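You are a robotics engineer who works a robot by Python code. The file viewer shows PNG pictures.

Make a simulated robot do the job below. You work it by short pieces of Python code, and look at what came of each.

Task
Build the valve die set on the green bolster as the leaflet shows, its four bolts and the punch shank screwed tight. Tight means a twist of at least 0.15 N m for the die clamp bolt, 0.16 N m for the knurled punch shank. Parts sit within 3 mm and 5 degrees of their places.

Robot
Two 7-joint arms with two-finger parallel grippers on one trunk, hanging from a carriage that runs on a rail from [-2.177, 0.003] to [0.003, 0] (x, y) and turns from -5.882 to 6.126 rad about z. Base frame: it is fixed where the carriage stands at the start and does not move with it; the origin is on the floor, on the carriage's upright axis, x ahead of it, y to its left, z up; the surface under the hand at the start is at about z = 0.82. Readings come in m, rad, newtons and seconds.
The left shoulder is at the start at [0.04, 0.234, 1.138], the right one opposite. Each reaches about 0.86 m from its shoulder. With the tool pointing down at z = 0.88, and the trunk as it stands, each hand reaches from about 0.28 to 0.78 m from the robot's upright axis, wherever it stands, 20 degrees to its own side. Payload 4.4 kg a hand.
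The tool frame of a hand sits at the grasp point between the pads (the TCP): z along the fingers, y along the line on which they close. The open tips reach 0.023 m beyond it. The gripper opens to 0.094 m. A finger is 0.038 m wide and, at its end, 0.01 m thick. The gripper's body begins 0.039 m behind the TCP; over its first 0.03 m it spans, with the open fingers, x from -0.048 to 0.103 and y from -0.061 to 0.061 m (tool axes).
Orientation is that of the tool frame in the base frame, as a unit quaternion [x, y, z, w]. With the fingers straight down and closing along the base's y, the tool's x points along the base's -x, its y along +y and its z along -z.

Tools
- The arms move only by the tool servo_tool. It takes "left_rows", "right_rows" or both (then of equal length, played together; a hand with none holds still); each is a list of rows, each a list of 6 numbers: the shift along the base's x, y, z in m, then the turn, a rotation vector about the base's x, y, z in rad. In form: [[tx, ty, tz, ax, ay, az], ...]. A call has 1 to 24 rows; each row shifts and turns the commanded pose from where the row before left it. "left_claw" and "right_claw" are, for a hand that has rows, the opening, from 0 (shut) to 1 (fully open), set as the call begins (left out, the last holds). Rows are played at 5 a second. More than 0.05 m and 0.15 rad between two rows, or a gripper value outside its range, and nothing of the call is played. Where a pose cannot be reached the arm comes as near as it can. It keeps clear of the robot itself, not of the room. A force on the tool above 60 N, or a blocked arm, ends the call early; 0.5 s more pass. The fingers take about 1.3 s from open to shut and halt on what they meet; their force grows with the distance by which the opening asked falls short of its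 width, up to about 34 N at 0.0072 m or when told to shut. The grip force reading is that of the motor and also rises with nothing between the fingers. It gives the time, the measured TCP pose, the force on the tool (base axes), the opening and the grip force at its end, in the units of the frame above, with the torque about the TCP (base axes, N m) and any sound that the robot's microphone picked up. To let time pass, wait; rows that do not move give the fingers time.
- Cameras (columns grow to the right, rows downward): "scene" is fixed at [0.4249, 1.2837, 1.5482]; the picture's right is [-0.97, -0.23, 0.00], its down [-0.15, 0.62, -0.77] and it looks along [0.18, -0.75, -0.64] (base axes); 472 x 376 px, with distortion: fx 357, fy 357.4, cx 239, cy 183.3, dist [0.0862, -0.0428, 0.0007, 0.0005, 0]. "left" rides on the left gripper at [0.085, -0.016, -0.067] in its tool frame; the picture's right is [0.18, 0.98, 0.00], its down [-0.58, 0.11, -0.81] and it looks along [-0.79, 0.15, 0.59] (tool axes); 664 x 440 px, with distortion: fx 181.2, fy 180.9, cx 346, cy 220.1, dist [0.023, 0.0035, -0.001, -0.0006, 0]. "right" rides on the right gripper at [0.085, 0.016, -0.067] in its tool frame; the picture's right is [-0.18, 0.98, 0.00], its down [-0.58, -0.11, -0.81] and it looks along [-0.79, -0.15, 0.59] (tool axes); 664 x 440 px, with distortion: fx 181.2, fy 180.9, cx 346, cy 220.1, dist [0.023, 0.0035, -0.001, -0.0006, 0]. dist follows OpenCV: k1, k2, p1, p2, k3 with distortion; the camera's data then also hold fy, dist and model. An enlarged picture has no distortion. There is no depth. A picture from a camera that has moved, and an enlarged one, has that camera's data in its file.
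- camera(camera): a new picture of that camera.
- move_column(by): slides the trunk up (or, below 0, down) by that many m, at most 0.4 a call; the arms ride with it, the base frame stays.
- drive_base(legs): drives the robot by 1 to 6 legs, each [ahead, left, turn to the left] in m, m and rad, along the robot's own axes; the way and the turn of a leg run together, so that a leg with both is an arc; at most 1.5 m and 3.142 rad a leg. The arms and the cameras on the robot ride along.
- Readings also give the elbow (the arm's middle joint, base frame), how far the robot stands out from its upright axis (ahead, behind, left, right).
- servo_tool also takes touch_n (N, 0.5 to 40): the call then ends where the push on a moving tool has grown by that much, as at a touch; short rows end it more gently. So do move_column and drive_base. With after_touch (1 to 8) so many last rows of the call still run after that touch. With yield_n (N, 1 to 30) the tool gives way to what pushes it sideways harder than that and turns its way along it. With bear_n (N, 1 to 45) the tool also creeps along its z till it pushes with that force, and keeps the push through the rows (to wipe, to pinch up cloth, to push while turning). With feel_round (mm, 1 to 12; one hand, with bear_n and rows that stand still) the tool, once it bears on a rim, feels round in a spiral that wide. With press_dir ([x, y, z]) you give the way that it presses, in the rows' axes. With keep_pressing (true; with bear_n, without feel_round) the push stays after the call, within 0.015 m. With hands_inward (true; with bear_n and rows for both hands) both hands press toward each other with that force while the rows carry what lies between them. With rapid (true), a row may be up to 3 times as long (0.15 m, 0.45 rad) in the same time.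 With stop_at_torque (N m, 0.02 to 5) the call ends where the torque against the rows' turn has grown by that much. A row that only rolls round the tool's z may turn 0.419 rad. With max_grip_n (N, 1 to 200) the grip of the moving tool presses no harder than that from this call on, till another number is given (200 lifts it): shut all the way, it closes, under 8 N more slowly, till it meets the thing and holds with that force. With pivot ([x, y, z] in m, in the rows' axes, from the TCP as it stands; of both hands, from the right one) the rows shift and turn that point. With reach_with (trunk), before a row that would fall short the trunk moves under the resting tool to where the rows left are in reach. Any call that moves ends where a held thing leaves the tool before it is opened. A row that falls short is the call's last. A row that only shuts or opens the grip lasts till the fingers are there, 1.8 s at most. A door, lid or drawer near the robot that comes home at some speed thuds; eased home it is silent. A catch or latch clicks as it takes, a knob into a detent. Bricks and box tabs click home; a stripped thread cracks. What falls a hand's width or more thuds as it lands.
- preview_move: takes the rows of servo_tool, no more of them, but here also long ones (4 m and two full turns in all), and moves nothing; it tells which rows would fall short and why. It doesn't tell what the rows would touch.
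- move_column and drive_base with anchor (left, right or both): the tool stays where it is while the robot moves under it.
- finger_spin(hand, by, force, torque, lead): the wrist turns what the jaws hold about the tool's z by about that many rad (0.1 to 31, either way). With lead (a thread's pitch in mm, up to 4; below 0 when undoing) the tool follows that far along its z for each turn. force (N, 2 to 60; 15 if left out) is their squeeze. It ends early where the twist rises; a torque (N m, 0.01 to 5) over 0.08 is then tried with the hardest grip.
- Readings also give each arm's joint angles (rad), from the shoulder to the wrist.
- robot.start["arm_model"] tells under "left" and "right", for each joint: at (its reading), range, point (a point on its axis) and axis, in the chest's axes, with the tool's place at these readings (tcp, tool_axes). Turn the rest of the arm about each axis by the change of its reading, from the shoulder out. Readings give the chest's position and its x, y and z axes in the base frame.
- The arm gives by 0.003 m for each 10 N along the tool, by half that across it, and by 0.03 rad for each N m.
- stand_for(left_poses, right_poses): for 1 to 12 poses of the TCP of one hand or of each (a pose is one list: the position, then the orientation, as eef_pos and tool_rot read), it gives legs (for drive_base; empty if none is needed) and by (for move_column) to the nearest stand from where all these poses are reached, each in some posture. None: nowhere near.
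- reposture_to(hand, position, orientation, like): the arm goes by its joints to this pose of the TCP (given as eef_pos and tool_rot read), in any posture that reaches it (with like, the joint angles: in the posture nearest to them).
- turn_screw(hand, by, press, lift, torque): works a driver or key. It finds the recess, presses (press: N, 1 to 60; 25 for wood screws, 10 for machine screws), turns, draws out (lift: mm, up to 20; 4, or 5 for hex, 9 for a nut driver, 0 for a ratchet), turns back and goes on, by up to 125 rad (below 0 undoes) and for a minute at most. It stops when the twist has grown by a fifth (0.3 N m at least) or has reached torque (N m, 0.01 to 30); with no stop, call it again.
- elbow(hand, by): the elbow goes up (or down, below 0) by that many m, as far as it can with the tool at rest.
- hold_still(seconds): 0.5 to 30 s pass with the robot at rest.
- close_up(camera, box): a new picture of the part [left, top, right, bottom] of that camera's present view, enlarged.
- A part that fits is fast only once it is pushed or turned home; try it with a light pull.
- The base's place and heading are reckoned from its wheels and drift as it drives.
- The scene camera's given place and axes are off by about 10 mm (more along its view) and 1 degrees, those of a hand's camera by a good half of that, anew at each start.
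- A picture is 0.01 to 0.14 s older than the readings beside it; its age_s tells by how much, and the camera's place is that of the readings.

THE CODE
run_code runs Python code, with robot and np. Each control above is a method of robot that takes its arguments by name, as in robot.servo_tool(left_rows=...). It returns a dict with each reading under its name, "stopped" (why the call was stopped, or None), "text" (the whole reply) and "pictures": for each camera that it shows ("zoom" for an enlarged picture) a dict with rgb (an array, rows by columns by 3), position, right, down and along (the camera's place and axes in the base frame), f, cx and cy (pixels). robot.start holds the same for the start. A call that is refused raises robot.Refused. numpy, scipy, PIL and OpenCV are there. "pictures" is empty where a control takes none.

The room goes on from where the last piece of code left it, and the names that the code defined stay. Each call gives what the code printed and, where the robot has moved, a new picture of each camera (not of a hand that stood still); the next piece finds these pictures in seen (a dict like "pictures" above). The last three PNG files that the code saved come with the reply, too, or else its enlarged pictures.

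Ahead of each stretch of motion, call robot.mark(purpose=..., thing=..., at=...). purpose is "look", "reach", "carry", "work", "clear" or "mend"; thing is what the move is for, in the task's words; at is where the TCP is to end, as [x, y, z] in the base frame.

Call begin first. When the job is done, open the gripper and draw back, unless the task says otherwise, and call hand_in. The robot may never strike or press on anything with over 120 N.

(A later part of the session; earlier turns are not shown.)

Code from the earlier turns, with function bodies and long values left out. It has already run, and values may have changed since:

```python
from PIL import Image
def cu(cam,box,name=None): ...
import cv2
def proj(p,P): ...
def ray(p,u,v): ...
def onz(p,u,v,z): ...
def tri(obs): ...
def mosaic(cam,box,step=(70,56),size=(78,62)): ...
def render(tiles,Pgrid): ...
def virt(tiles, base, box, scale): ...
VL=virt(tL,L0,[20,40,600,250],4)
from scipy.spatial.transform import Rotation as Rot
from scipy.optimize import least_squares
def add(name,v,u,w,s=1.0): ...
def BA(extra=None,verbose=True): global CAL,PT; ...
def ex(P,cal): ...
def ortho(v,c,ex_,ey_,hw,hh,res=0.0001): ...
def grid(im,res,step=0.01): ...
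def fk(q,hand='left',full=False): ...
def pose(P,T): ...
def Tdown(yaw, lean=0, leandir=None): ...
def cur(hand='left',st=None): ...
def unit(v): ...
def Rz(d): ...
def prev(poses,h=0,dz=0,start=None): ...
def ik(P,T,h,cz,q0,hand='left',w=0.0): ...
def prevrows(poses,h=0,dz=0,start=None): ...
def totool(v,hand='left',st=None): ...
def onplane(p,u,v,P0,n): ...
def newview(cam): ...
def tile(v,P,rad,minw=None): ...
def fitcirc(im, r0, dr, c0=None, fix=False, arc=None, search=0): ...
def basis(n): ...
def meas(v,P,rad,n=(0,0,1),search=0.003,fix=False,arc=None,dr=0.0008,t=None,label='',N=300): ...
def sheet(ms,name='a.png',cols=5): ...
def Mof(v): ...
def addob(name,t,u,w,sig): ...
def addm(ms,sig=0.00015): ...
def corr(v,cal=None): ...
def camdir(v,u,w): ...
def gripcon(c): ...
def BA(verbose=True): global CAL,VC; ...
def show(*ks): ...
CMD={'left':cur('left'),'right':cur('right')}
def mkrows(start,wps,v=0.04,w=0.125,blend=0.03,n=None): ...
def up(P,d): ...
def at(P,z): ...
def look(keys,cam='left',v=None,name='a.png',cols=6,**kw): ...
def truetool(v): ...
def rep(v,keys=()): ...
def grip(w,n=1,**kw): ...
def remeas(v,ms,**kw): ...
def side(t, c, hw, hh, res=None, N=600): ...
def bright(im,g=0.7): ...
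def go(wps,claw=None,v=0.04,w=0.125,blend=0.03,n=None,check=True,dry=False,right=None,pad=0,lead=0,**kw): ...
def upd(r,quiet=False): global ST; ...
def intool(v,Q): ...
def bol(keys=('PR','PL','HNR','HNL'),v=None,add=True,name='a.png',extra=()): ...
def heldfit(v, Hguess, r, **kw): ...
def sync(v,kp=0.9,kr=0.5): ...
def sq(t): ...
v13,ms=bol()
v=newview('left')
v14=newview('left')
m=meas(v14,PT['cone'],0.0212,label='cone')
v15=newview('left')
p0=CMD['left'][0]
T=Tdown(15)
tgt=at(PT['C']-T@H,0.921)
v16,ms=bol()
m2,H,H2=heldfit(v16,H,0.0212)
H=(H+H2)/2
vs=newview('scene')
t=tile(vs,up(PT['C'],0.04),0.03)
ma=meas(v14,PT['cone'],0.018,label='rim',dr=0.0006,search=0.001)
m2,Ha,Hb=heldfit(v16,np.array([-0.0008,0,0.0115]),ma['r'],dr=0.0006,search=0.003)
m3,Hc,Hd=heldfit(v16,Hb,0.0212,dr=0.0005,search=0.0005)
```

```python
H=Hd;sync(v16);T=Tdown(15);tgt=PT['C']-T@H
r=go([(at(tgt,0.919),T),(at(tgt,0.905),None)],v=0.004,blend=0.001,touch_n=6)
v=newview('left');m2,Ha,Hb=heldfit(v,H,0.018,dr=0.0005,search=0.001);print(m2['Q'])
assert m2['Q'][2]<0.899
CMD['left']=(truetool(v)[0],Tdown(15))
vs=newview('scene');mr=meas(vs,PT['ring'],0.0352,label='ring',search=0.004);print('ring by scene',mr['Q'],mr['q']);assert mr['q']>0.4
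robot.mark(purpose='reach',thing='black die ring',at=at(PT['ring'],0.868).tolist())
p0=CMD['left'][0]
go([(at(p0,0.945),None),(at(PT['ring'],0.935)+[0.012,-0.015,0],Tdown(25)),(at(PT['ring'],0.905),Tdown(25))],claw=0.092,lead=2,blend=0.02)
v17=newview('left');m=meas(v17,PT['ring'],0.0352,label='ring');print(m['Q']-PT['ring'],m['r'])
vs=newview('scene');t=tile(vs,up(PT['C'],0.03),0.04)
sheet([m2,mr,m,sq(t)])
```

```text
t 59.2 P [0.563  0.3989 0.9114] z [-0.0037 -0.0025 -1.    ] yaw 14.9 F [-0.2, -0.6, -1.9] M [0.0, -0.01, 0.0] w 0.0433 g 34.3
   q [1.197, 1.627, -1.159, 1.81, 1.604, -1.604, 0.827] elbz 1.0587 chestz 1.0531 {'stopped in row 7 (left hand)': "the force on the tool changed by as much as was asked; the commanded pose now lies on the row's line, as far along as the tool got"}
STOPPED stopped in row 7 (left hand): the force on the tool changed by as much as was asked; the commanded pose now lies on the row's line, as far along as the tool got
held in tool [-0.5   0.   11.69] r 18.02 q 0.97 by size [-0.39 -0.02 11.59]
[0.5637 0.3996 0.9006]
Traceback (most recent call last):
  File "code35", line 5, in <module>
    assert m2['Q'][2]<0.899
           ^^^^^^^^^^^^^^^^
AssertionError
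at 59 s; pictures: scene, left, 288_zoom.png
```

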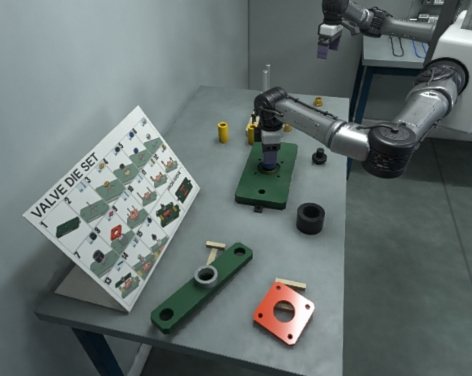

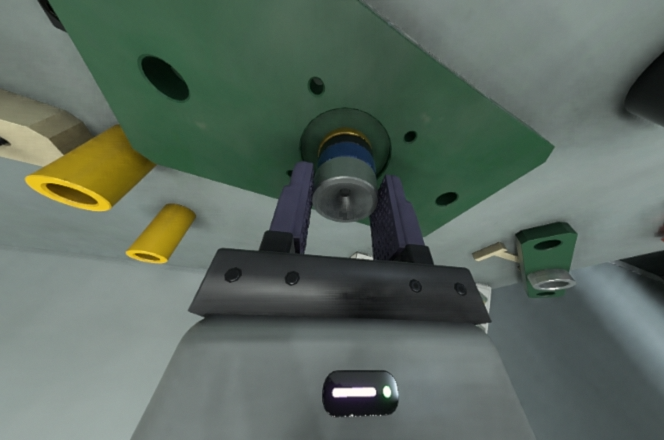

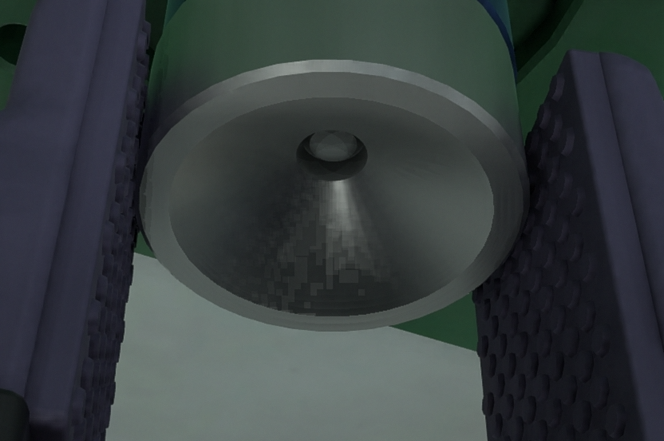

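```python
vs=newview('scene');t=tile(vs,up(PT['C'],0.03),0.03)
im,a,res=side(t,up(PT['C'],0.03),0.035,0.045)
t2=tile(v,up(PT['C'],0.03),0.03)
Image.fromarray(np.hstack([grid(bright(im),res,0.0045),cv2.resize(bright(t2['rgb']),(905,600))])).save('a.png')
```

```text
at 59 s; pictures: a.png
```

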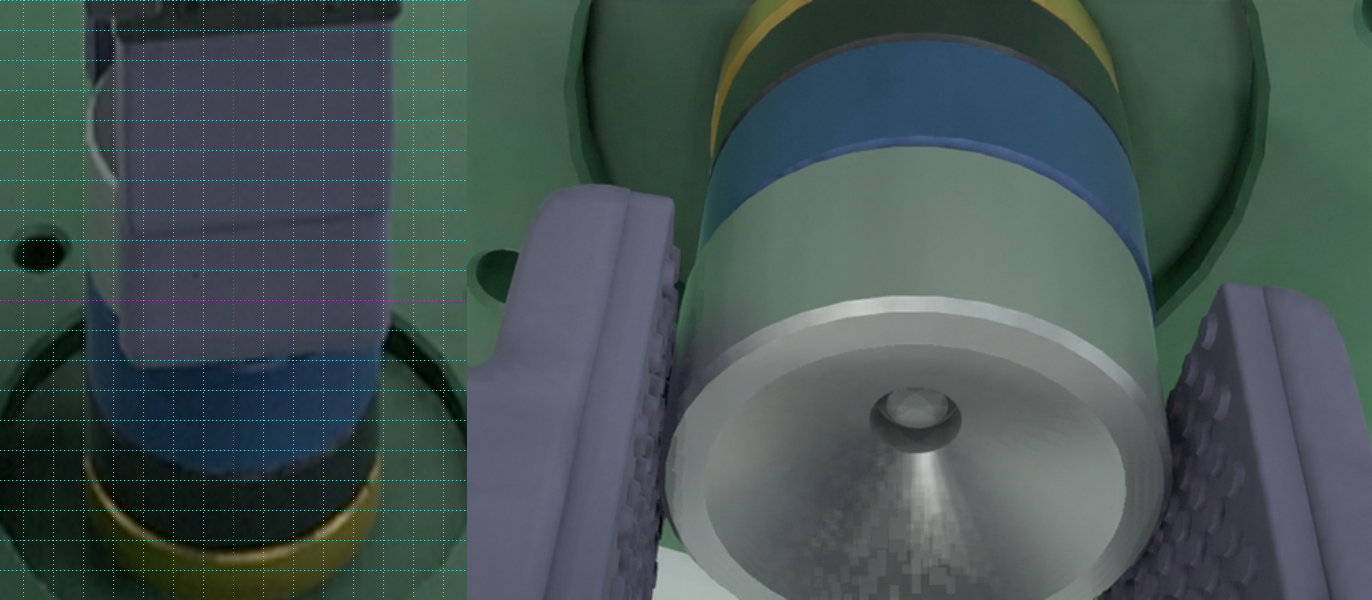

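```python
CMD['left']=(truetool(v)[0],Tdown(15))
mr=meas(vs,PT['ring'],0.0352,label='ring',search=0.004);print('ring by scene',mr['Q'],mr['q']);assert mr['q']>0.4
robot.mark(purpose='reach',thing='black die ring',at=at(PT['ring'],0.868).tolist())
p0=CMD['left'][0]
go([(at(p0,0.95),None),(at(PT['ring'],0.94)+[0.012,-0.015,0],Tdown(25)),(at(PT['ring'],0.905),Tdown(25))],claw=0.092,lead=2,blend=0.02)
v17=newview('left');m=meas(v17,PT['ring'],0.0352,label='ring');print(m['Q']-PT['ring'],m['r'])
vs=newview('scene');t=tile(vs,up(PT['C'],0.03),0.04)
mi=meas(vs,at(PT['C'],0.899),0.018,label='ins',search=0.004);print(mi['Q']-PT['C'])
sheet([mr,m,sq(t),mi])
```

```text
ring by scene [0.4185 0.5876 0.8707] 0.8083333333333333
t 62.7 P [0.419  0.5882 0.9048] z [-0.002  -0.0004 -1.    ] yaw 25.1 F [0.3, 0.6, 0.6] M [-0.01, 0.01, 0.05] w 0.0916 g 0.0
   q [1.264, 2.128, -1.429, 1.799, 1.702, -1.419, 0.487] elbz 1.1109 chestz 1.0546 {}
   err mm [ 1.4 -0.3 -0.2] mrad [-0.4  2.   1.2]
[0.0019 0.0016 0.    ] 0.03580407280113797
[ 0.0005 -0.0017  0.0563]
at 63 s; pictures: scene, left, a.png
```

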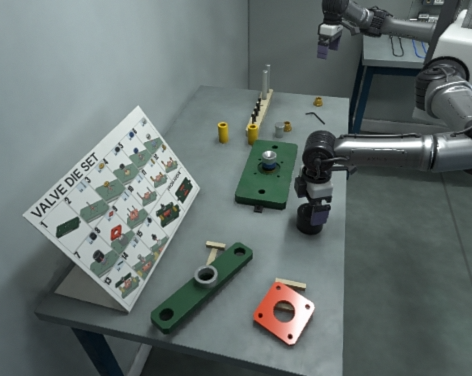

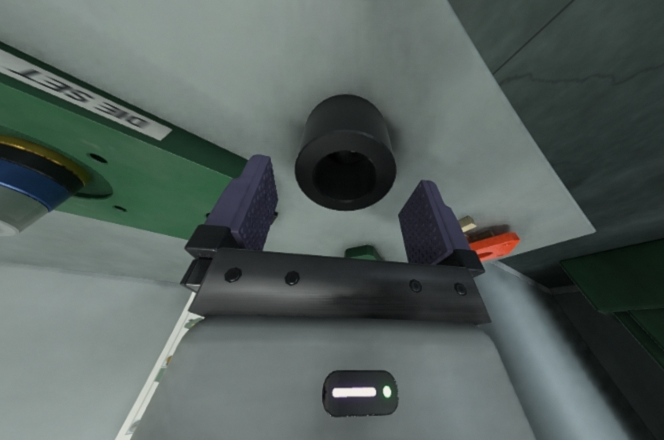

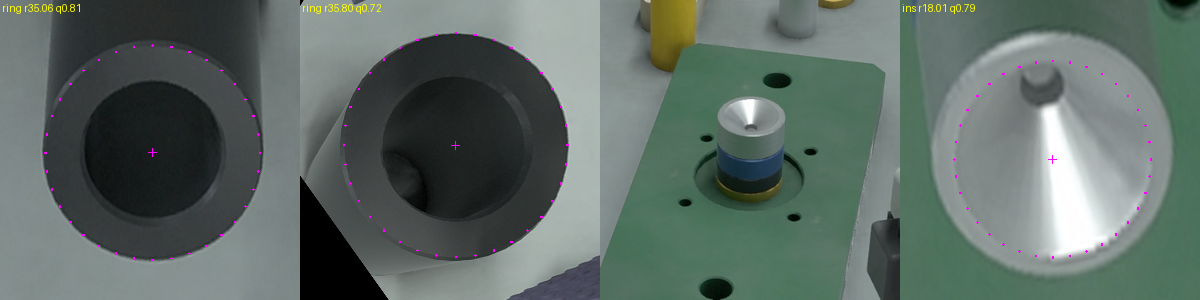

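```python
addm([mr,m]);BA(False);rep(v17,['ring']);sync(v17)
go([(at(PT['ring'],0.895),Tdown(25)),(at(PT['ring'],0.868),None)],v=0.014,blend=0.005)
grip(0)
v18=newview('left');m1,H,H2=heldfit(v18,intool(v18,PT['ring']),0.024,dr=0.0006);m1b,Hc,Hd=heldfit(v18,H,0.0352,dr=0.0006,search=0.001)
robot.mark(purpose='carry',thing='black die ring',at=at(PT['C'],0.891).tolist())
p0=CMD['left'][0];T=Tdown(15);tgt=at(PT['C']-T@H,0.956)
go([(at(p0,0.945),Tdown(25)),(at(tgt,0.972)+[-0.02,0.025,0],Tdown(16)),(tgt,T)],blend=0.03)
v19,ms=bol();rep(v19,['C']);m2,Hc,Hd=heldfit(v19,H,0.0352,dr=0.0006);print((m2['Q']-PT['C'])*1000)
vs=newview('scene');t=tile(vs,up(PT['C'],0.06),0.04)
sheet(ms+[m1,m1b,m2,sq(t)],cols=4)
```

```text
cal [ 1.5844 -0.3661 -2.3646  5.1882 -7.7668 -1.0453] g [0.1619 1.1443 0.411 ] rms 0.46 bad []
true-cmd mm [0.8 0.6 1.4] mrad [-0.9  2.6  0.2]
ring [0.4184 0.5893 0.8723] in tool [-0.2  0.1 34.1]
t 64.0 P [0.418 0.588 0.866] z [-0.002  -0.0004 -1.    ] yaw 25.1 F [0.5, 0.8, -0.4] M [-0.02, -0.01, -0.02] w 0.0916 g 0.1
   q [1.257, 2.114, -1.517, 1.799, 1.681, -1.326, 0.492] elbz 1.1039 chestz 1.0509 {}
   err mm [-0.4 -1.3 -2. ] mrad [-0.4  2.   1.2]
t 65.5 P [0.4179 0.5882 0.8661] z [-0.0024  0.0015 -1.    ] yaw 25.1 F [-0.2, 0.1, 0.1] M [0.05, -0.02, 0.0] w 0.071 g 33.7
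   q [1.257, 2.114, -1.517, 1.799, 1.681, -1.326, 0.492] elbz 1.1039 chestz 1.0509 {'left_mean force': [-0.27, -0.13, -0.05]}
held in tool [ 1.15 -0.29 -6.51] r 23.52 q 0.88 by size [-0.61  0.   -5.26]
held in tool [ 2.31 -0.74 -6.51] r 35.13 q 0.72 by size [ 2.14 -0.72 -6.39]
t 68.5 P [0.5666 0.3992 0.9534] z [-0.0003  0.002  -1.    ] yaw 15.1 F [0.2, 0.6, -9.6] M [0.02, -0.01, -0.02] w 0.071 g 33.9
   q [1.168, 1.609, -1.021, 1.791, 1.616, -1.712, 0.829] elbz 1.0686 chestz 1.0586 {}
   err mm [ 1.  -1.5 -2.6] mrad [2.  0.3 1.1]
[('PR', [0.2, -1.0], 1.0), ('PL', [0.7, -0.6], 0.68), ('HNR', [0.3, -0.9], 1.0), ('HNL', [0.4, -0.8], 0.96)]
cal [ 1.5667 -0.3777 -2.2729  5.1366 -7.4939 -0.956 ] g [0.1441 1.0304 0.3511] rms 0.46 bad []
true-cmd mm [ 0.6 -1.4 -2.1] mrad [1.3 1.4 1.2]
C [0.5646 0.4001 0.8427] in tool [  1.2   0.9 111.2]
held in tool [ 2.31 -0.49 -6.51] r 35.12 q 0.69 by size [ 2.12 -0.46 -6.38]
[ -0.4933  -1.8181 117.7205]
at 69 s; pictures: scene, left, a.png
```

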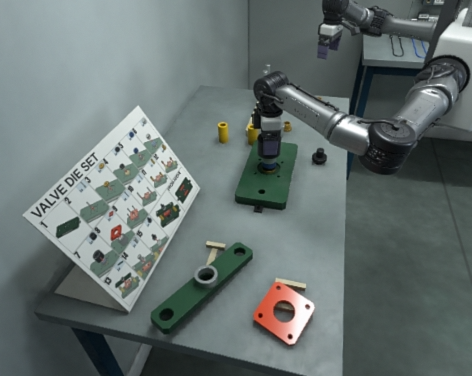

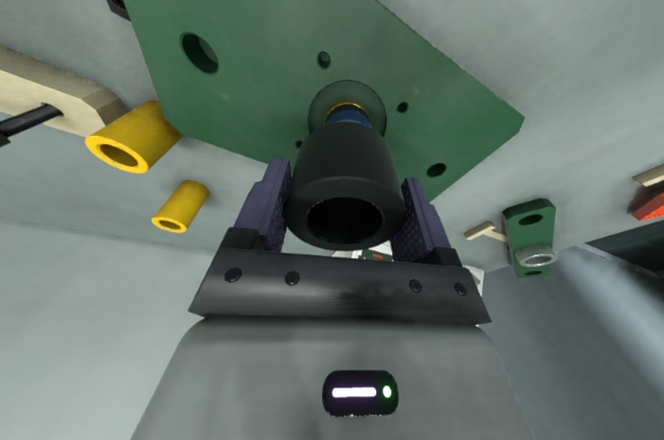

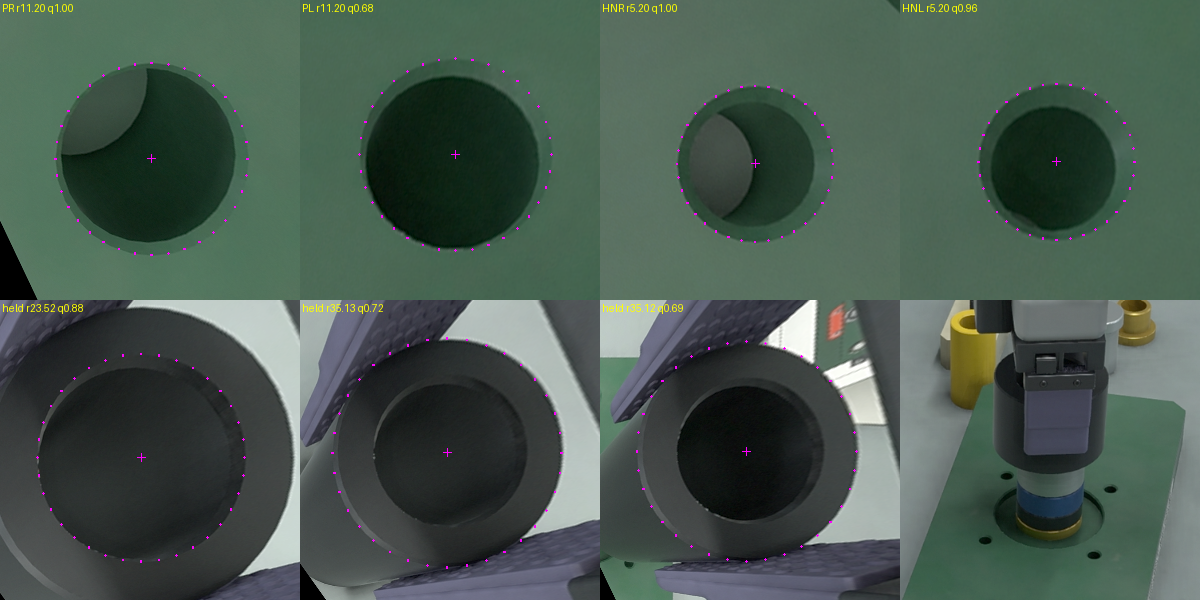

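```python
im,a,res=side(t,up(PT['C'],0.06),0.045,0.06,res=0.0002)
t2=tile(v19,up(PT['C'],0.07),0.045);im2,a2,_=side(t2,up(PT['C'],0.06),0.045,0.06,res=0.0002);print(a,a2)
Image.fromarray(np.hstack([grid(bright(im,0.6),res,0.006),grid(bright(im2,0.6),res,0.006)])).resize((1500,1000),Image.BICUBIC).save('a.png')
mm=meas(v17,PT['ring'],0.0237,t=m['t'],dr=0.0006,search=0.001);print(mm['r'],mm['q'],mm['Q']-PT['ring'])
```

```text
[-0.9889 -0.1485  0.    ] [ 0.4332 -0.9013  0.    ]
0.02377143496726582 0.65 [ 0.0005 -0.      0.    ]
at 69 s; pictures: a.png
```

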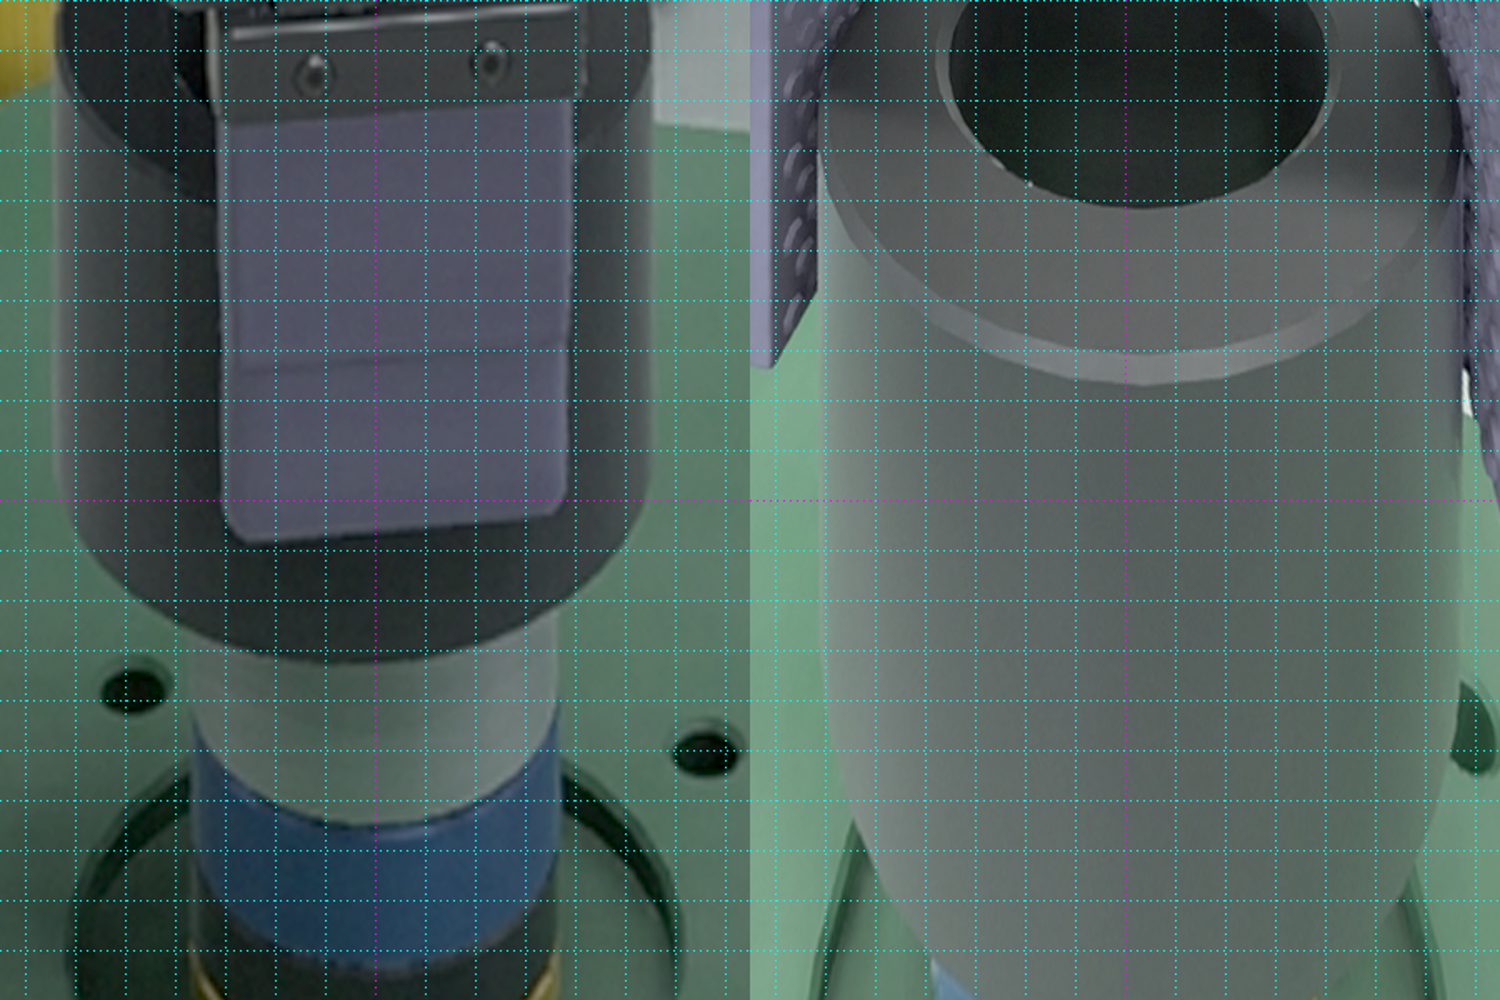

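```python
H=np.array([-0.0008,0,-0.0052]);sync(v19,kp=1);T=Tdown(15);tgt=PT['C']-T@H
r=go([(at(tgt,0.951),T),(at(tgt,0.885),None)],v=0.005,blend=0.001,touch_n=11)
v=newview('left');m2,Ha,Hb=heldfit(v,H,0.0238,dr=0.0005,search=0.001);print(m2['Q'])
vs=newview('scene');t=tile(vs,up(PT['C'],0.03),0.04);t2=tile(v,up(PT['C'],0.03),0.05)
sheet([m2,sq(t),sq(t2)])
```

```text
t 72.3 P [0.5642 0.3996 0.8902] z [-0.0003  0.002  -1.    ] yaw 15.1 F [-0.9, 0.4, -7.7] M [-0.05, 0.01, 0.04] w 0.071 g 34.5
   q [1.065, 1.627, -1.11, 1.81, 1.587, -1.52, 0.829] elbz 1.0694 chestz 1.0585 {'stopped in row 16 (left hand)': "the force on the tool changed by as much as was asked; the commanded pose now lies on the row's line, as far along as the tool got"}
STOPPED stopped in row 16 (left hand): the force on the tool changed by as much as was asked; the commanded pose now lies on the row's line, as far along as the tool got
held in tool [-1.15  0.89 -5.2 ] r 23.82 q 0.44 by size [-1.06  0.87 -5.26]
[0.5641 0.4012 0.8954]
at 72 s; pictures: scene, left, a.png
```

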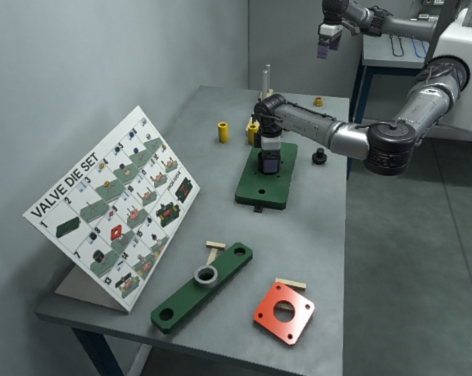

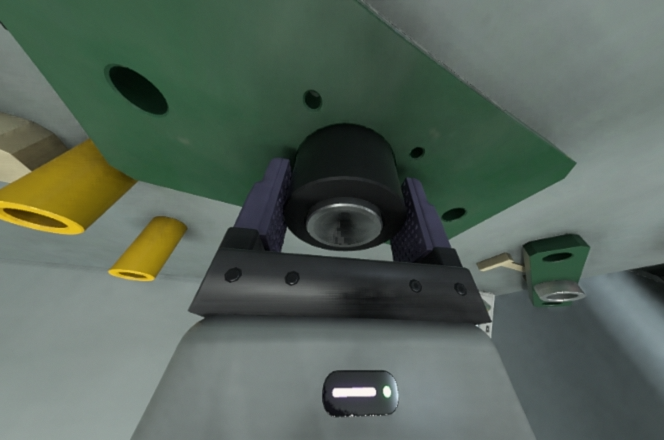

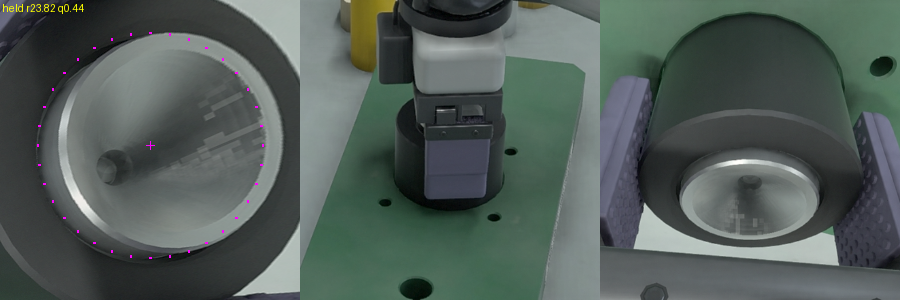

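```python
vring=v
def platepose(pts):
    rp=np.array(pts);rc=rp.mean(0)
    e1=unit(rp[0]-rp[1]+rp[3]-rp[2]);e2=unit(rp[2]-rp[1]+rp[3]-rp[0]);n=unit(np.cross(e1,e2));e2=np.cross(n,e1)
    return rc,np.stack([e1,e2,n],1)
rc,RP=platepose([PT[k] for k in('r1','r2','r3','r4')]);print(rc,RP.T)
mr=[meas(vs,PT[k],0.0054,n=RP[:,2],label=k,dr=0.0005) for k in('r1','r2','r3','r4')]+[meas(vs,rc,0.0236,n=RP[:,2],label='rc',dr=0.0006)]
print([np.round((m['Q']-p)*1000,1) for m,p in zip(mr,[PT[k] for k in('r1','r2','r3','r4')]+[rc])]);sheet(mr)
# thickness from the start picture of the left camera: near side face
cl=corr(VL);im=ortho(cl,rc-0.05*RP[:,0]-0.006*RP[:,2],RP[:,1],-RP[:,2],0.06,0.02,0.0001);Image.fromarray(grid(bright(im),0.0001,0.005)).save('b.png')
def redgrasp(a,sg,depth=0.0095):
    a=np.radians(a);z=np.array([0,np.sin(a),-np.cos(a)]);x=np.array([0,-np.cos(a),-np.sin(a)]);y=np.cross(z,x)
    lo,hi=depth*np.tan(a),depth/np.tan(a);hw=(lo+hi)/2
    corner=np.array([0,-hw+lo,-depth]);tcp=corner-0.019*x-0.023*z
    yin=np.sqrt(0.0225**2-hw**2);tcp[0]=sg*(yin+0.05)/2
    return tcp,np.stack([x,y,z],1),0.05-yin
q=np.array([1.3,1.7,-1.3,0.5,1.5,-1.3,0.2]);hd=-21.6
for a in (25,30,35,40):
  for sg in (1,-1):
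    g,G,w=redgrasp(a,sg);P=rc+RP@g;T=RP@G;W=P-0.162*T[:,2]
    qq,e=ik(P,T,hd,1.045,q);print(a,sg,round(w,4),P,'wrist',W,round(np.linalg.norm(W-Rz(hd)@[0.04,0.2343,1.045]),4),np.round(qq,2),round(e,4))
```

```text
[0.4481 0.8685 0.8428] [[ 0.9234 -0.3772  0.0707]
 [ 0.3837  0.906  -0.1788]
 [ 0.0034  0.1922  0.9813]]
[array([ 0.1,  0.2, -0. ]), array([ 0.2, -0. ,  0. ]), array([ 0.1,  0.1, -0. ]), array([ 0.2,  0.1, -0. ]), array([ 0.2,  0. , -0. ])]
25 1 0.0312 [0.4797 0.8588 0.8644] wrist [0.454  0.825  1.0207] 0.7047 [ 1.22  1.54 -1.5   0.18  1.87 -1.24  0.2 ] 0.0014
25 -1 0.0312 [0.4162 0.8847 0.8595] wrist [0.3905 0.8509 1.0158] 0.7013 [ 1.59  1.7  -1.86  0.31  1.86 -1.22  0.17] 0.0
30 1 0.0304 [0.4801 0.8587 0.8649] wrist [0.4495 0.8123 1.0171] 0.6915 [ 1.31  1.7  -1.61  0.54  1.77 -1.11  0.42] 0.0
30 -1 0.0304 [0.4158 0.885  0.86  ] wrist [0.3852 0.8385 1.0122] 0.688 [ 1.52  1.83 -1.74  0.59  1.72 -1.11  0.34] 0.0
35 1 0.0299 [0.4801 0.8582 0.8654] wrist [0.4449 0.7995 1.0122] 0.6783 [ 1.32  1.77 -1.63  0.71  1.68 -1.    0.55] 0.0
35 -1 0.0299 [0.4154 0.8846 0.8604] wrist [0.3802 0.8259 1.0073] 0.6747 [ 1.49  1.9  -1.73  0.75  1.64 -1.01  0.46] 0.0
40 1 0.0297 [0.4799 0.8574 0.8656] wrist [0.4404 0.7869 1.006 ] 0.6654 [ 1.33  1.83 -1.65  0.84  1.57 -0.92  0.67] 0.0
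40 -1 0.0297 [0.415  0.8839 0.8607] wrist [0.3754 0.8134 1.0011] 0.6618 [ 1.48  1.95 -1.74  0.87  1.55 -0.91  0.57] 0.0
at 72 s; pictures: a.png, b.png
```

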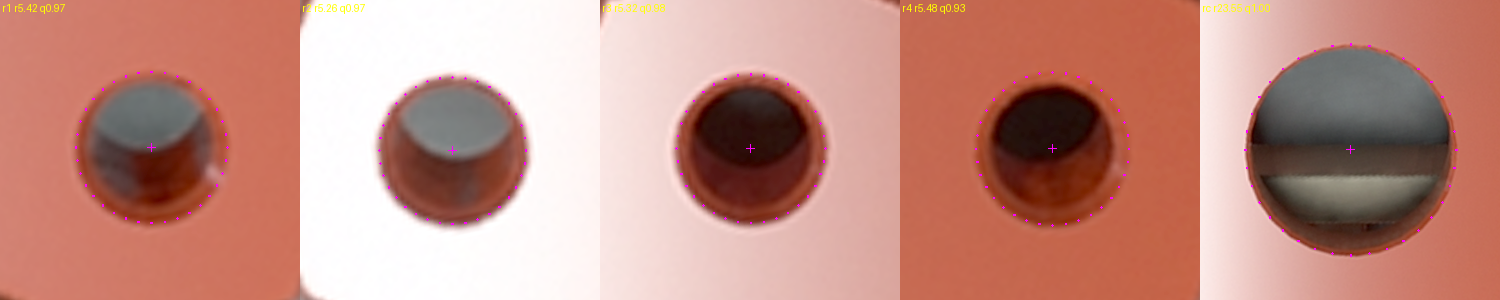

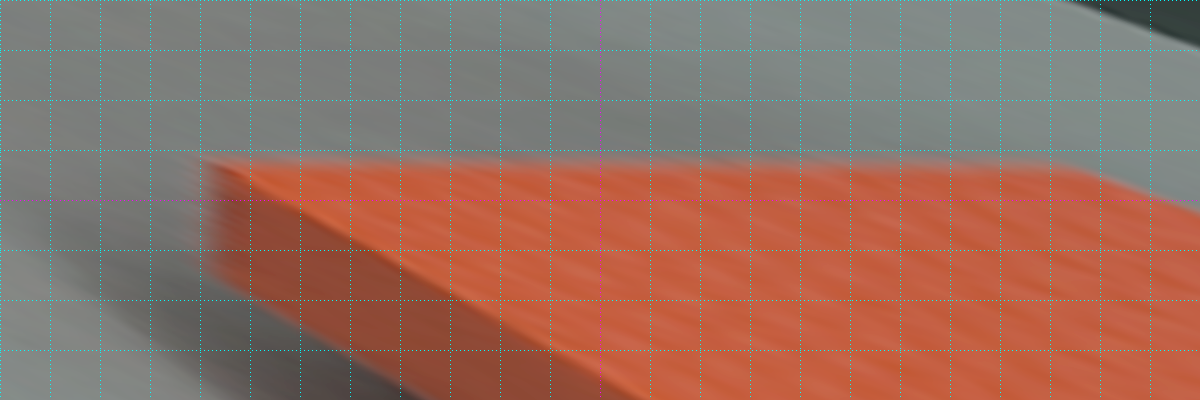

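```python
rc=rc+[0.0002,0.0001,0]
g,G,wr=redgrasp(30,1,0.0105);Pg=rc+RP@g;Tg=RP@G;print(g,wr,Pg,Tg[:,2])
CMD['left']=(truetool(vring)[0]+[0,0,0.002],Tdown(15))
p0=CMD['left'][0];pre=Pg-0.028*Tg[:,2]
go([(at(p0,0.94),None),(at(p0,0.95)+[-0.01,0.05,0],Tdown(20)),(pre+[-0.005,-0.04,0.035],Tg),(pre,Tg),(Pg,Tg)],dry=True)
robot.mark(purpose='reach',thing='red clamp plate',at=Pg.tolist())
go([(at(p0,0.94),None)],claw=0.086,lead=2,v=0.025)
go([(at(p0,0.952)+[-0.01,0.05,0],Tdown(20)),(pre+[-0.005,-0.04,0.03],Tg),(pre,Tg)],claw=0.048)
v20=newview('left');vs=newview('scene');t=tile(vs,rc+[0,0,0.02],0.06);t2=tile(v20,rc,0.06)
Image.fromarray(np.hstack([cv2.resize(t['rgb'],(753,600)),cv2.resize(t2['rgb'],(905,600))])).save('a.png')
```

```text
[ 0.0345 -0.0011  0.0189] 0.031046108578975138 [0.4798 0.8582 0.864 ] [ 0.1889  0.2865 -0.9393]
18 every row is in reach
t 75.1 P [0.5637 0.3994 0.9365] z [-0.0003  0.002  -1.    ] yaw 15.1 F [0.6, 1.3, -0.8] M [-0.03, -0.01, -0.04] w 0.0857 g 0.0
   q [1.112, 1.627, -1.026, 1.808, 1.614, -1.651, 0.829] elbz 1.0721 chestz 1.0598 {}
   err mm [ 0.5 -0.6 -3.5] mrad [2.  0.3 1.1]
t 79.0 P [0.4747 0.851  0.8869] z [ 0.1936  0.2863 -0.9384] yaw 69.2 F [0.1, 0.0, -0.3] M [0.02, 0.01, 0.0] w 0.0478 g 0.0
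   q [1.18, 1.775, -1.52, 0.688, 1.782, -1.084, 0.496] elbz 1.0762 chestz 1.0589 {}
   err mm [ 0.2  0.8 -3.4] mrad [ 0.3 -4.3 -2.4]
at 79 s; pictures: scene, left, a.png
```

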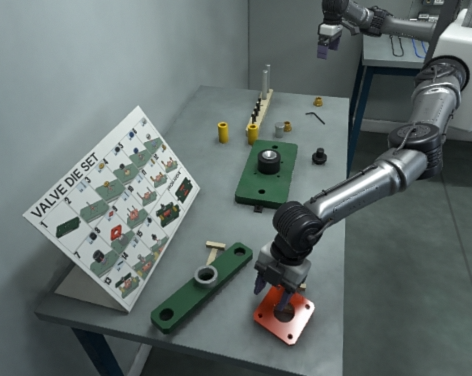

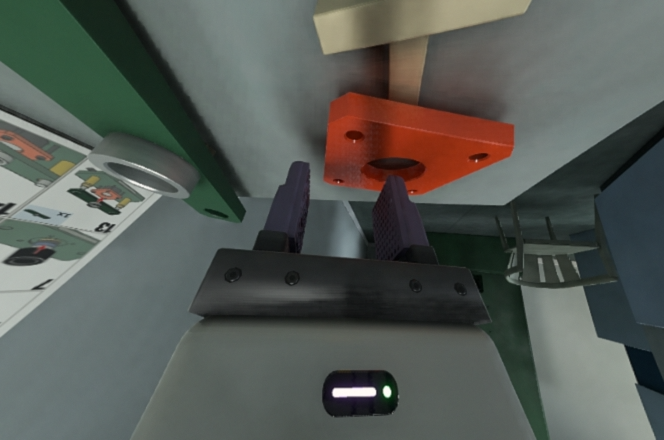

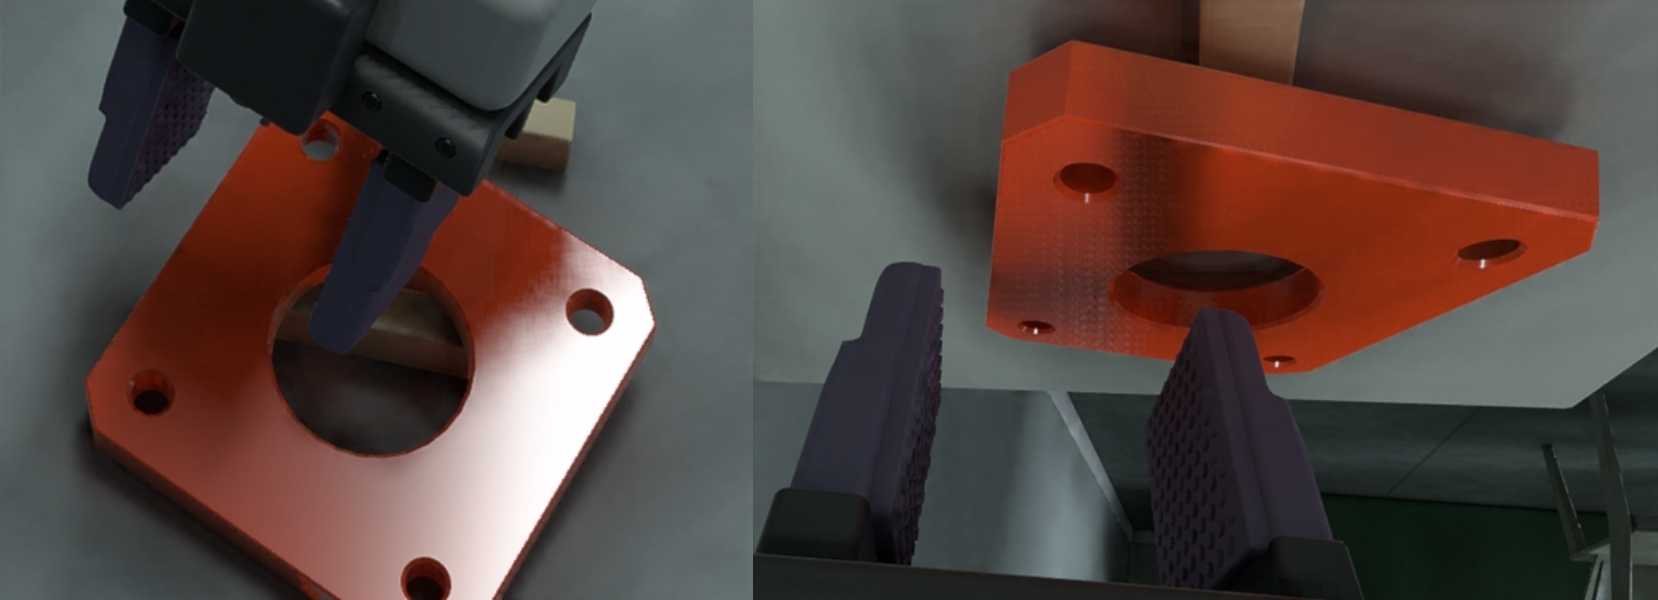

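```python
keys=('r1','r2','r3','r4')
mp=[meas(v20,PT[k],0.0054,n=RP[:,2],label=k,dr=0.0005,search=0.005) for k in keys]+[meas(v20,rc,0.0236,n=RP[:,2],label='rc',dr=0.0006,search=0.005)]
print([(np.round((m['Q']-p)*1000,1),round(m['q'],2)) for m,p in zip(mp,[PT[k] for k in keys]+[rc])]);sheet(mp)
im=ortho(corr(t2),rc-0.05*RP[:,1]-0.006*RP[:,2],RP[:,0],-RP[:,2],0.06,0.015,0.0001);Image.fromarray(grid(bright(im),0.0001,0.005)).save('b.png')
```

```text
[(array([ 0.6,  1.7, -0.3]), np.float64(0.94)), (array([ 0.1,  1.4, -0.3]), np.float64(0.92)), (array([ 0.1,  1.8, -0.3]), np.float64(0.5)), (array([ 1.3,  2.9, -0.6]), np.float64(0.77)), (array([ 0.2,  1.8, -0.4]), np.float64(0.83))]
at 79 s; pictures: a.png, b.png
```

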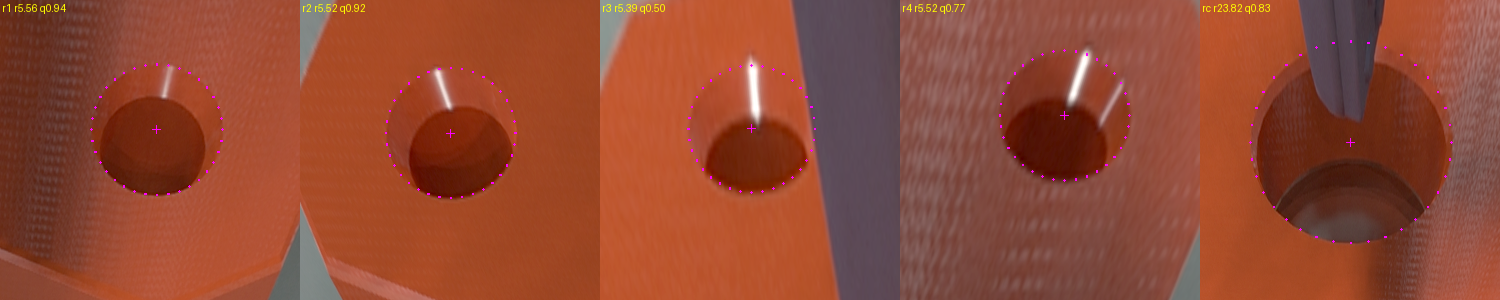

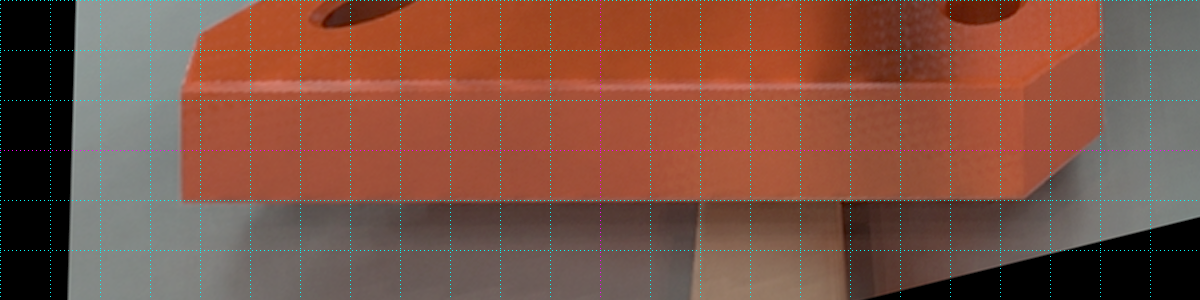

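```python
addm(mr[:4]);addm([mp[0],mp[1],mp[3]]);BA(False);rep(v20)
rc,RP=platepose([PT[k] for k in keys]);print(rc,RP[:,2])
g,G,wr=redgrasp(30,1,0.0112);Pg=rc+RP@g;Tg=RP@G;sync(v20,kp=1,kr=0.7)
go([(Pg-0.016*Tg[:,2],Tg),(Pg,Tg)],v=0.005,blend=0.004,touch_n=4)
v21=newview('left');P,T=truetool(v21);print('tcp in plate',RP.T@(P-rc),'want',g)
t2=tile(v21,rc,0.05);vs=newview('scene');t=tile(vs,rc+[0,0,0.01],0.05)
Image.fromarray(np.hstack([cv2.resize(t['rgb'],(565,450)),cv2.resize(t2['rgb'],(679,450))])).save('a.png')
```

```text
cal [ 1.5767 -0.3268 -2.4315  5.0471 -7.4958 -0.6534] g [0.0729 1.0068 0.2558] rms 0.45 bad []
true-cmd mm [-0.4 -0.  -2.9] mrad [-0.8 -2.6 -0.5]
[0.4483 0.8688 0.8433] [-0.0004  0.193   0.9812]
t 80.8 P [0.4801 0.8589 0.8648] z [ 0.1895  0.2885 -0.9385] yaw 69.2 F [0.9, 0.5, 0.2] M [0.0, -0.02, 0.02] w 0.0478 g 0.0
   q [1.204, 1.696, -1.63, 0.546, 1.892, -1.047, 0.41] elbz 1.0611 chestz 1.0589 {}
   err mm [0.8 0.7 0.8] mrad [ 2.9  2.9 -2.3]
tcp in plate [ 0.0355 -0.001   0.0197] want [ 0.0342 -0.0015  0.0182]
at 81 s; pictures: scene, left, a.png
```

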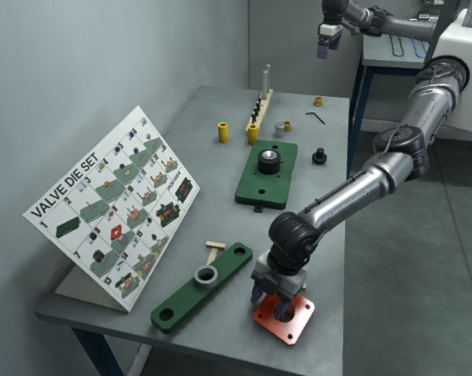

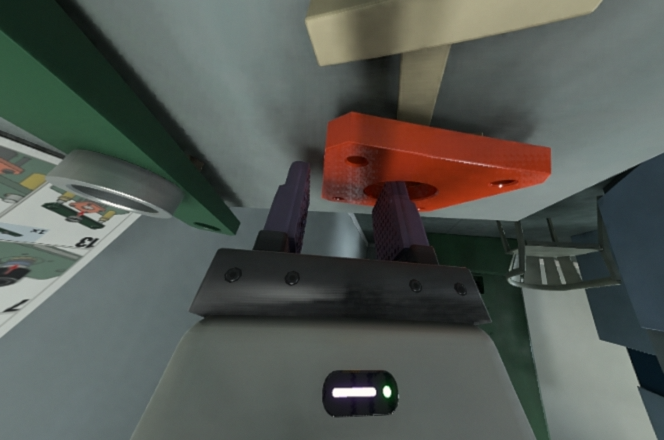

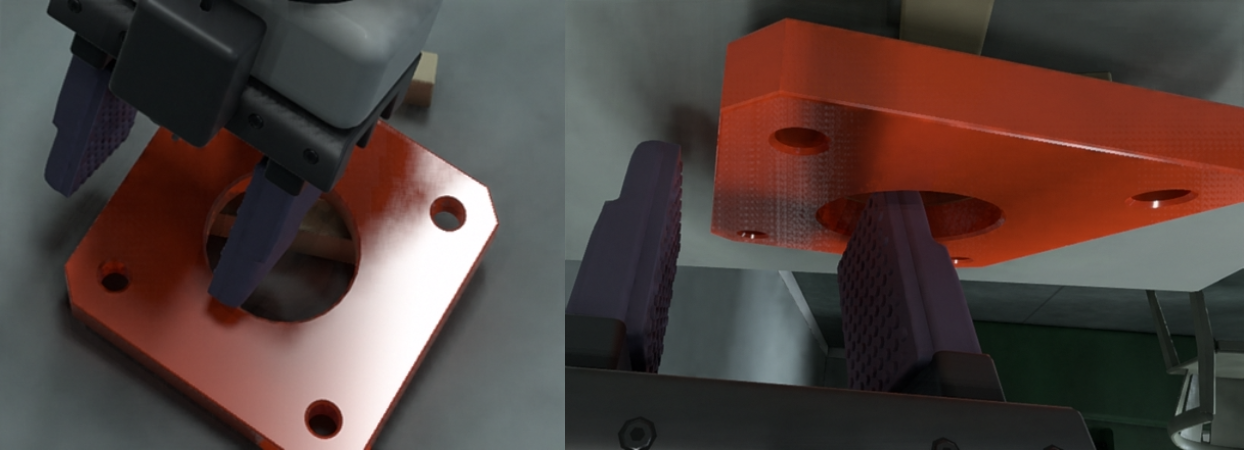

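```python
mp=[meas(v21,PT[k],0.0054,n=RP[:,2],label=k,dr=0.0004,search=0.006,fix=True) for k in ('r1','r2','r4')];print([round(m['q'],2) for m in mp])
addm(mp);BA(False);rc,RP=platepose([PT[k] for k in keys]);P,T=truetool(v21);d=RP.T@(P-rc)-g;print('excess',d*1000)
sheet(mp)
Pc,Tc=CMD['left']
dd=-RP@np.clip(d,-0.002,0.002)
go([(Pc+dd,None)],n=1)
grip(0,n=3)
v22=newview('left');t2=tile(v22,rc,0.05);vs=newview('scene');t=tile(vs,rc+[0,0,0.01],0.05)
Image.fromarray(np.hstack([cv2.resize(t['rgb'],(565,450)),cv2.resize(t2['rgb'],(679,450))])).save('a.png')
```

```text
[np.float64(0.97), np.float64(0.92), np.float64(0.57)]
cal [ 1.6246 -0.2891 -2.1784  5.1422 -7.8264 -0.4657] g [0.078  1.2112 0.135 ] rms 0.45 bad []
excess [ 0.2158 -0.0756  1.8735]
t 81.3 P [0.4795 0.8588 0.863 ] z [ 0.1895  0.2885 -0.9385] yaw 69.2 F [0.5, -1.5, 0.2] M [-0.03, -0.04, -0.01] w 0.0478 g 0.1
   q [1.204, 1.693, -1.646, 0.543, 1.906, -1.042, 0.407] elbz 1.0615 chestz 1.0589 {}
   err mm [0.4 0.9 0.9] mrad [ 2.9  2.9 -2.3]
t 82.6 P [0.4786 0.8587 0.8641] z [ 0.1895  0.2914 -0.9376] yaw 69.4 F [-0.9, 0.8, 4.7] M [0.05, 0.11, 0.02] w 0.03 g 34.0
   q [1.203, 1.695, -1.641, 0.543, 1.901, -1.042, 0.407] elbz 1.0615 chestz 1.0589 {'left_mean force': [-0.31, 0.34, 1.39]}
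at 83 s; pictures: scene, left, a.png
```

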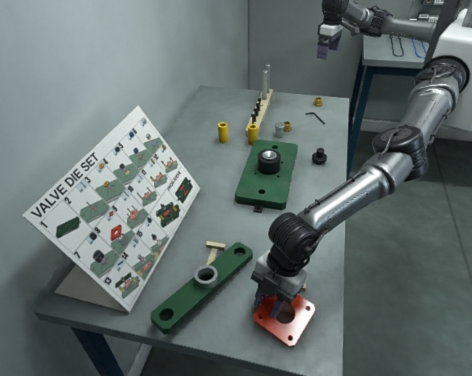

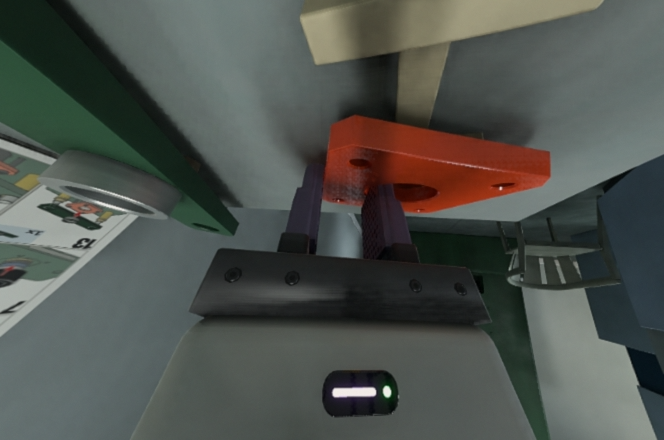

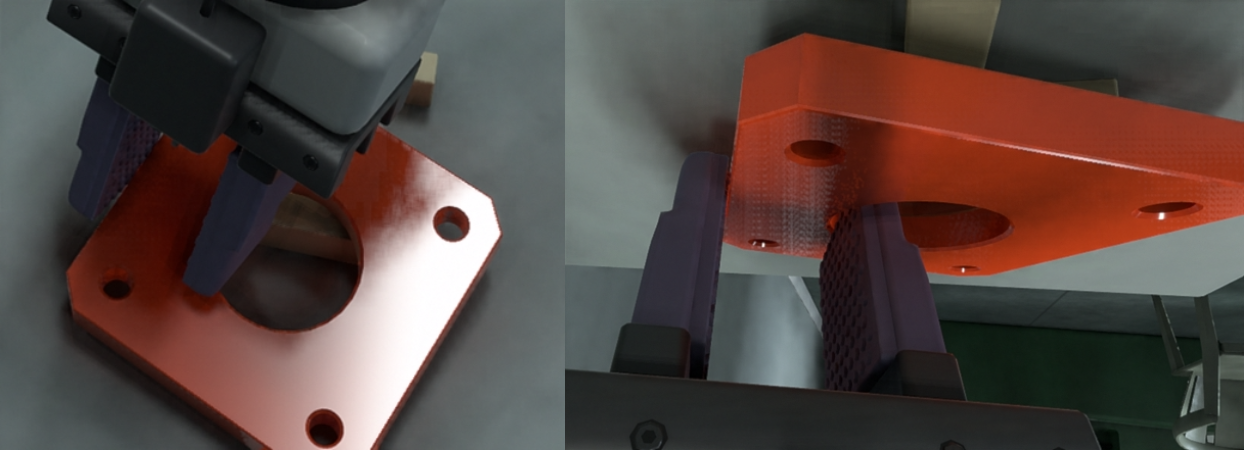

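```python
PH=np.array([[.036,-.036,0],[-.036,-.036,0],[-.036,.036,0],[.036,.036,0]])
def pnp(obs,c0,R0,wrot=0.0):
    # obs: (model point, camera position, unit ray, sigma in m)
    def f(x):
        R=Rot.from_rotvec(x[3:]).as_matrix()@R0
        return np.r_[np.concatenate([np.cross(c0+x[:3]+R@p-o,d)/s for p,o,d,s in obs]),x[3:]*wrot,x[:3]*10]
    s=least_squares(f,np.zeros(6),x_scale=0.001);return c0+s.x[:3],Rot.from_rotvec(s.x[3:]).as_matrix()@R0,s.fun[:3*len(obs)]
def obsof(m,p,s):
    o=corr(m['t'])['position'];return (np.asarray(p,float),o,unit(m['Q']-o),s)
def platefit(views,c,R,search=0.006,idx=None,qmin=0.4):
    tiles={}
    for it in range(2):
        ob=[];ms=[]
        for j,v in enumerate(views):
            for i,p in enumerate(PH):
                m=meas(v,c+R@p,0.00545,n=R[:,2],label=f'{v["cam"]}{i}',dr=0.0004,search=search if it==0 else 0.0015,fix=True,t=tiles.get((j,i)));tiles[j,i]=m['t'];ms.append(m)
                if m['q']>qmin and (idx is None or (j,i) in idx): ob.append(obsof(m,p,0.0001 if v['cam']=='left' else 0.0003))
        c,R,res=pnp(ob,c,R,wrot=5)
    print('plate n',len(ob),'res',np.round(np.abs(res).max(),1));return c,R,ms
c1,R1,ms1=platefit([v22],rc,RP);P,T=truetool(v22);gc,gR=T.T@(c1-P),T.T@R1;print(gc*1000,'tcp in plate',R1.T@(P-c1)*1000,Rot.from_matrix(R1@RP.T).as_rotvec()*57.3)
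robot.mark(purpose='carry',thing='red clamp plate',at=[0.563,0.366,0.926])
go([(CMD['left'][0]+[-0.006,-0.012,0.032],None)],v=0.012)
v23=newview('left');P,T=truetool(v23);c2,R2,ms2=platefit([v23],P+T@gc,T@gR,search=0.008)
print(T.T@(c2-P)*1000,'tcp in plate',R2.T@(P-c2)*1000,'turn in hand deg',Rot.from_matrix(T.T@R2@gR.T).as_rotvec()*57.3)
sheet(ms1+ms2,cols=4)
```

```text
plate n 3 res 0.0
[ 8.2539 34.8941 16.9802] tcp in plate [34.9439 -0.8561 18.7682] [ 0.2998 -0.2383 -0.7395]
t 84.4 P [0.4744 0.8453 0.8966] z [ 0.1945  0.2877 -0.9378] yaw 69.5 F [-0.4, 0.2, 0.3] M [0.01, -0.01, 0.0] w 0.0 g 26.2
   q [1.164, 1.803, -1.477, 0.742, 1.752, -1.096, 0.529] elbz 1.0855 chestz 1.0589 {'stopped in row 5 (left hand)': 'the held thing left the tool; the commanded pose is now the measured one'}
STOPPED stopped in row 5 (left hand): the held thing left the tool; the commanded pose is now the measured one
plate n 1 res 0.0
[26.1926 23.713  -2.6673] tcp in plate [20.8669 27.3795  8.3908] turn in hand deg [10.5018  1.3612  3.6702]
at 84 s; pictures: scene, left, a.png
```

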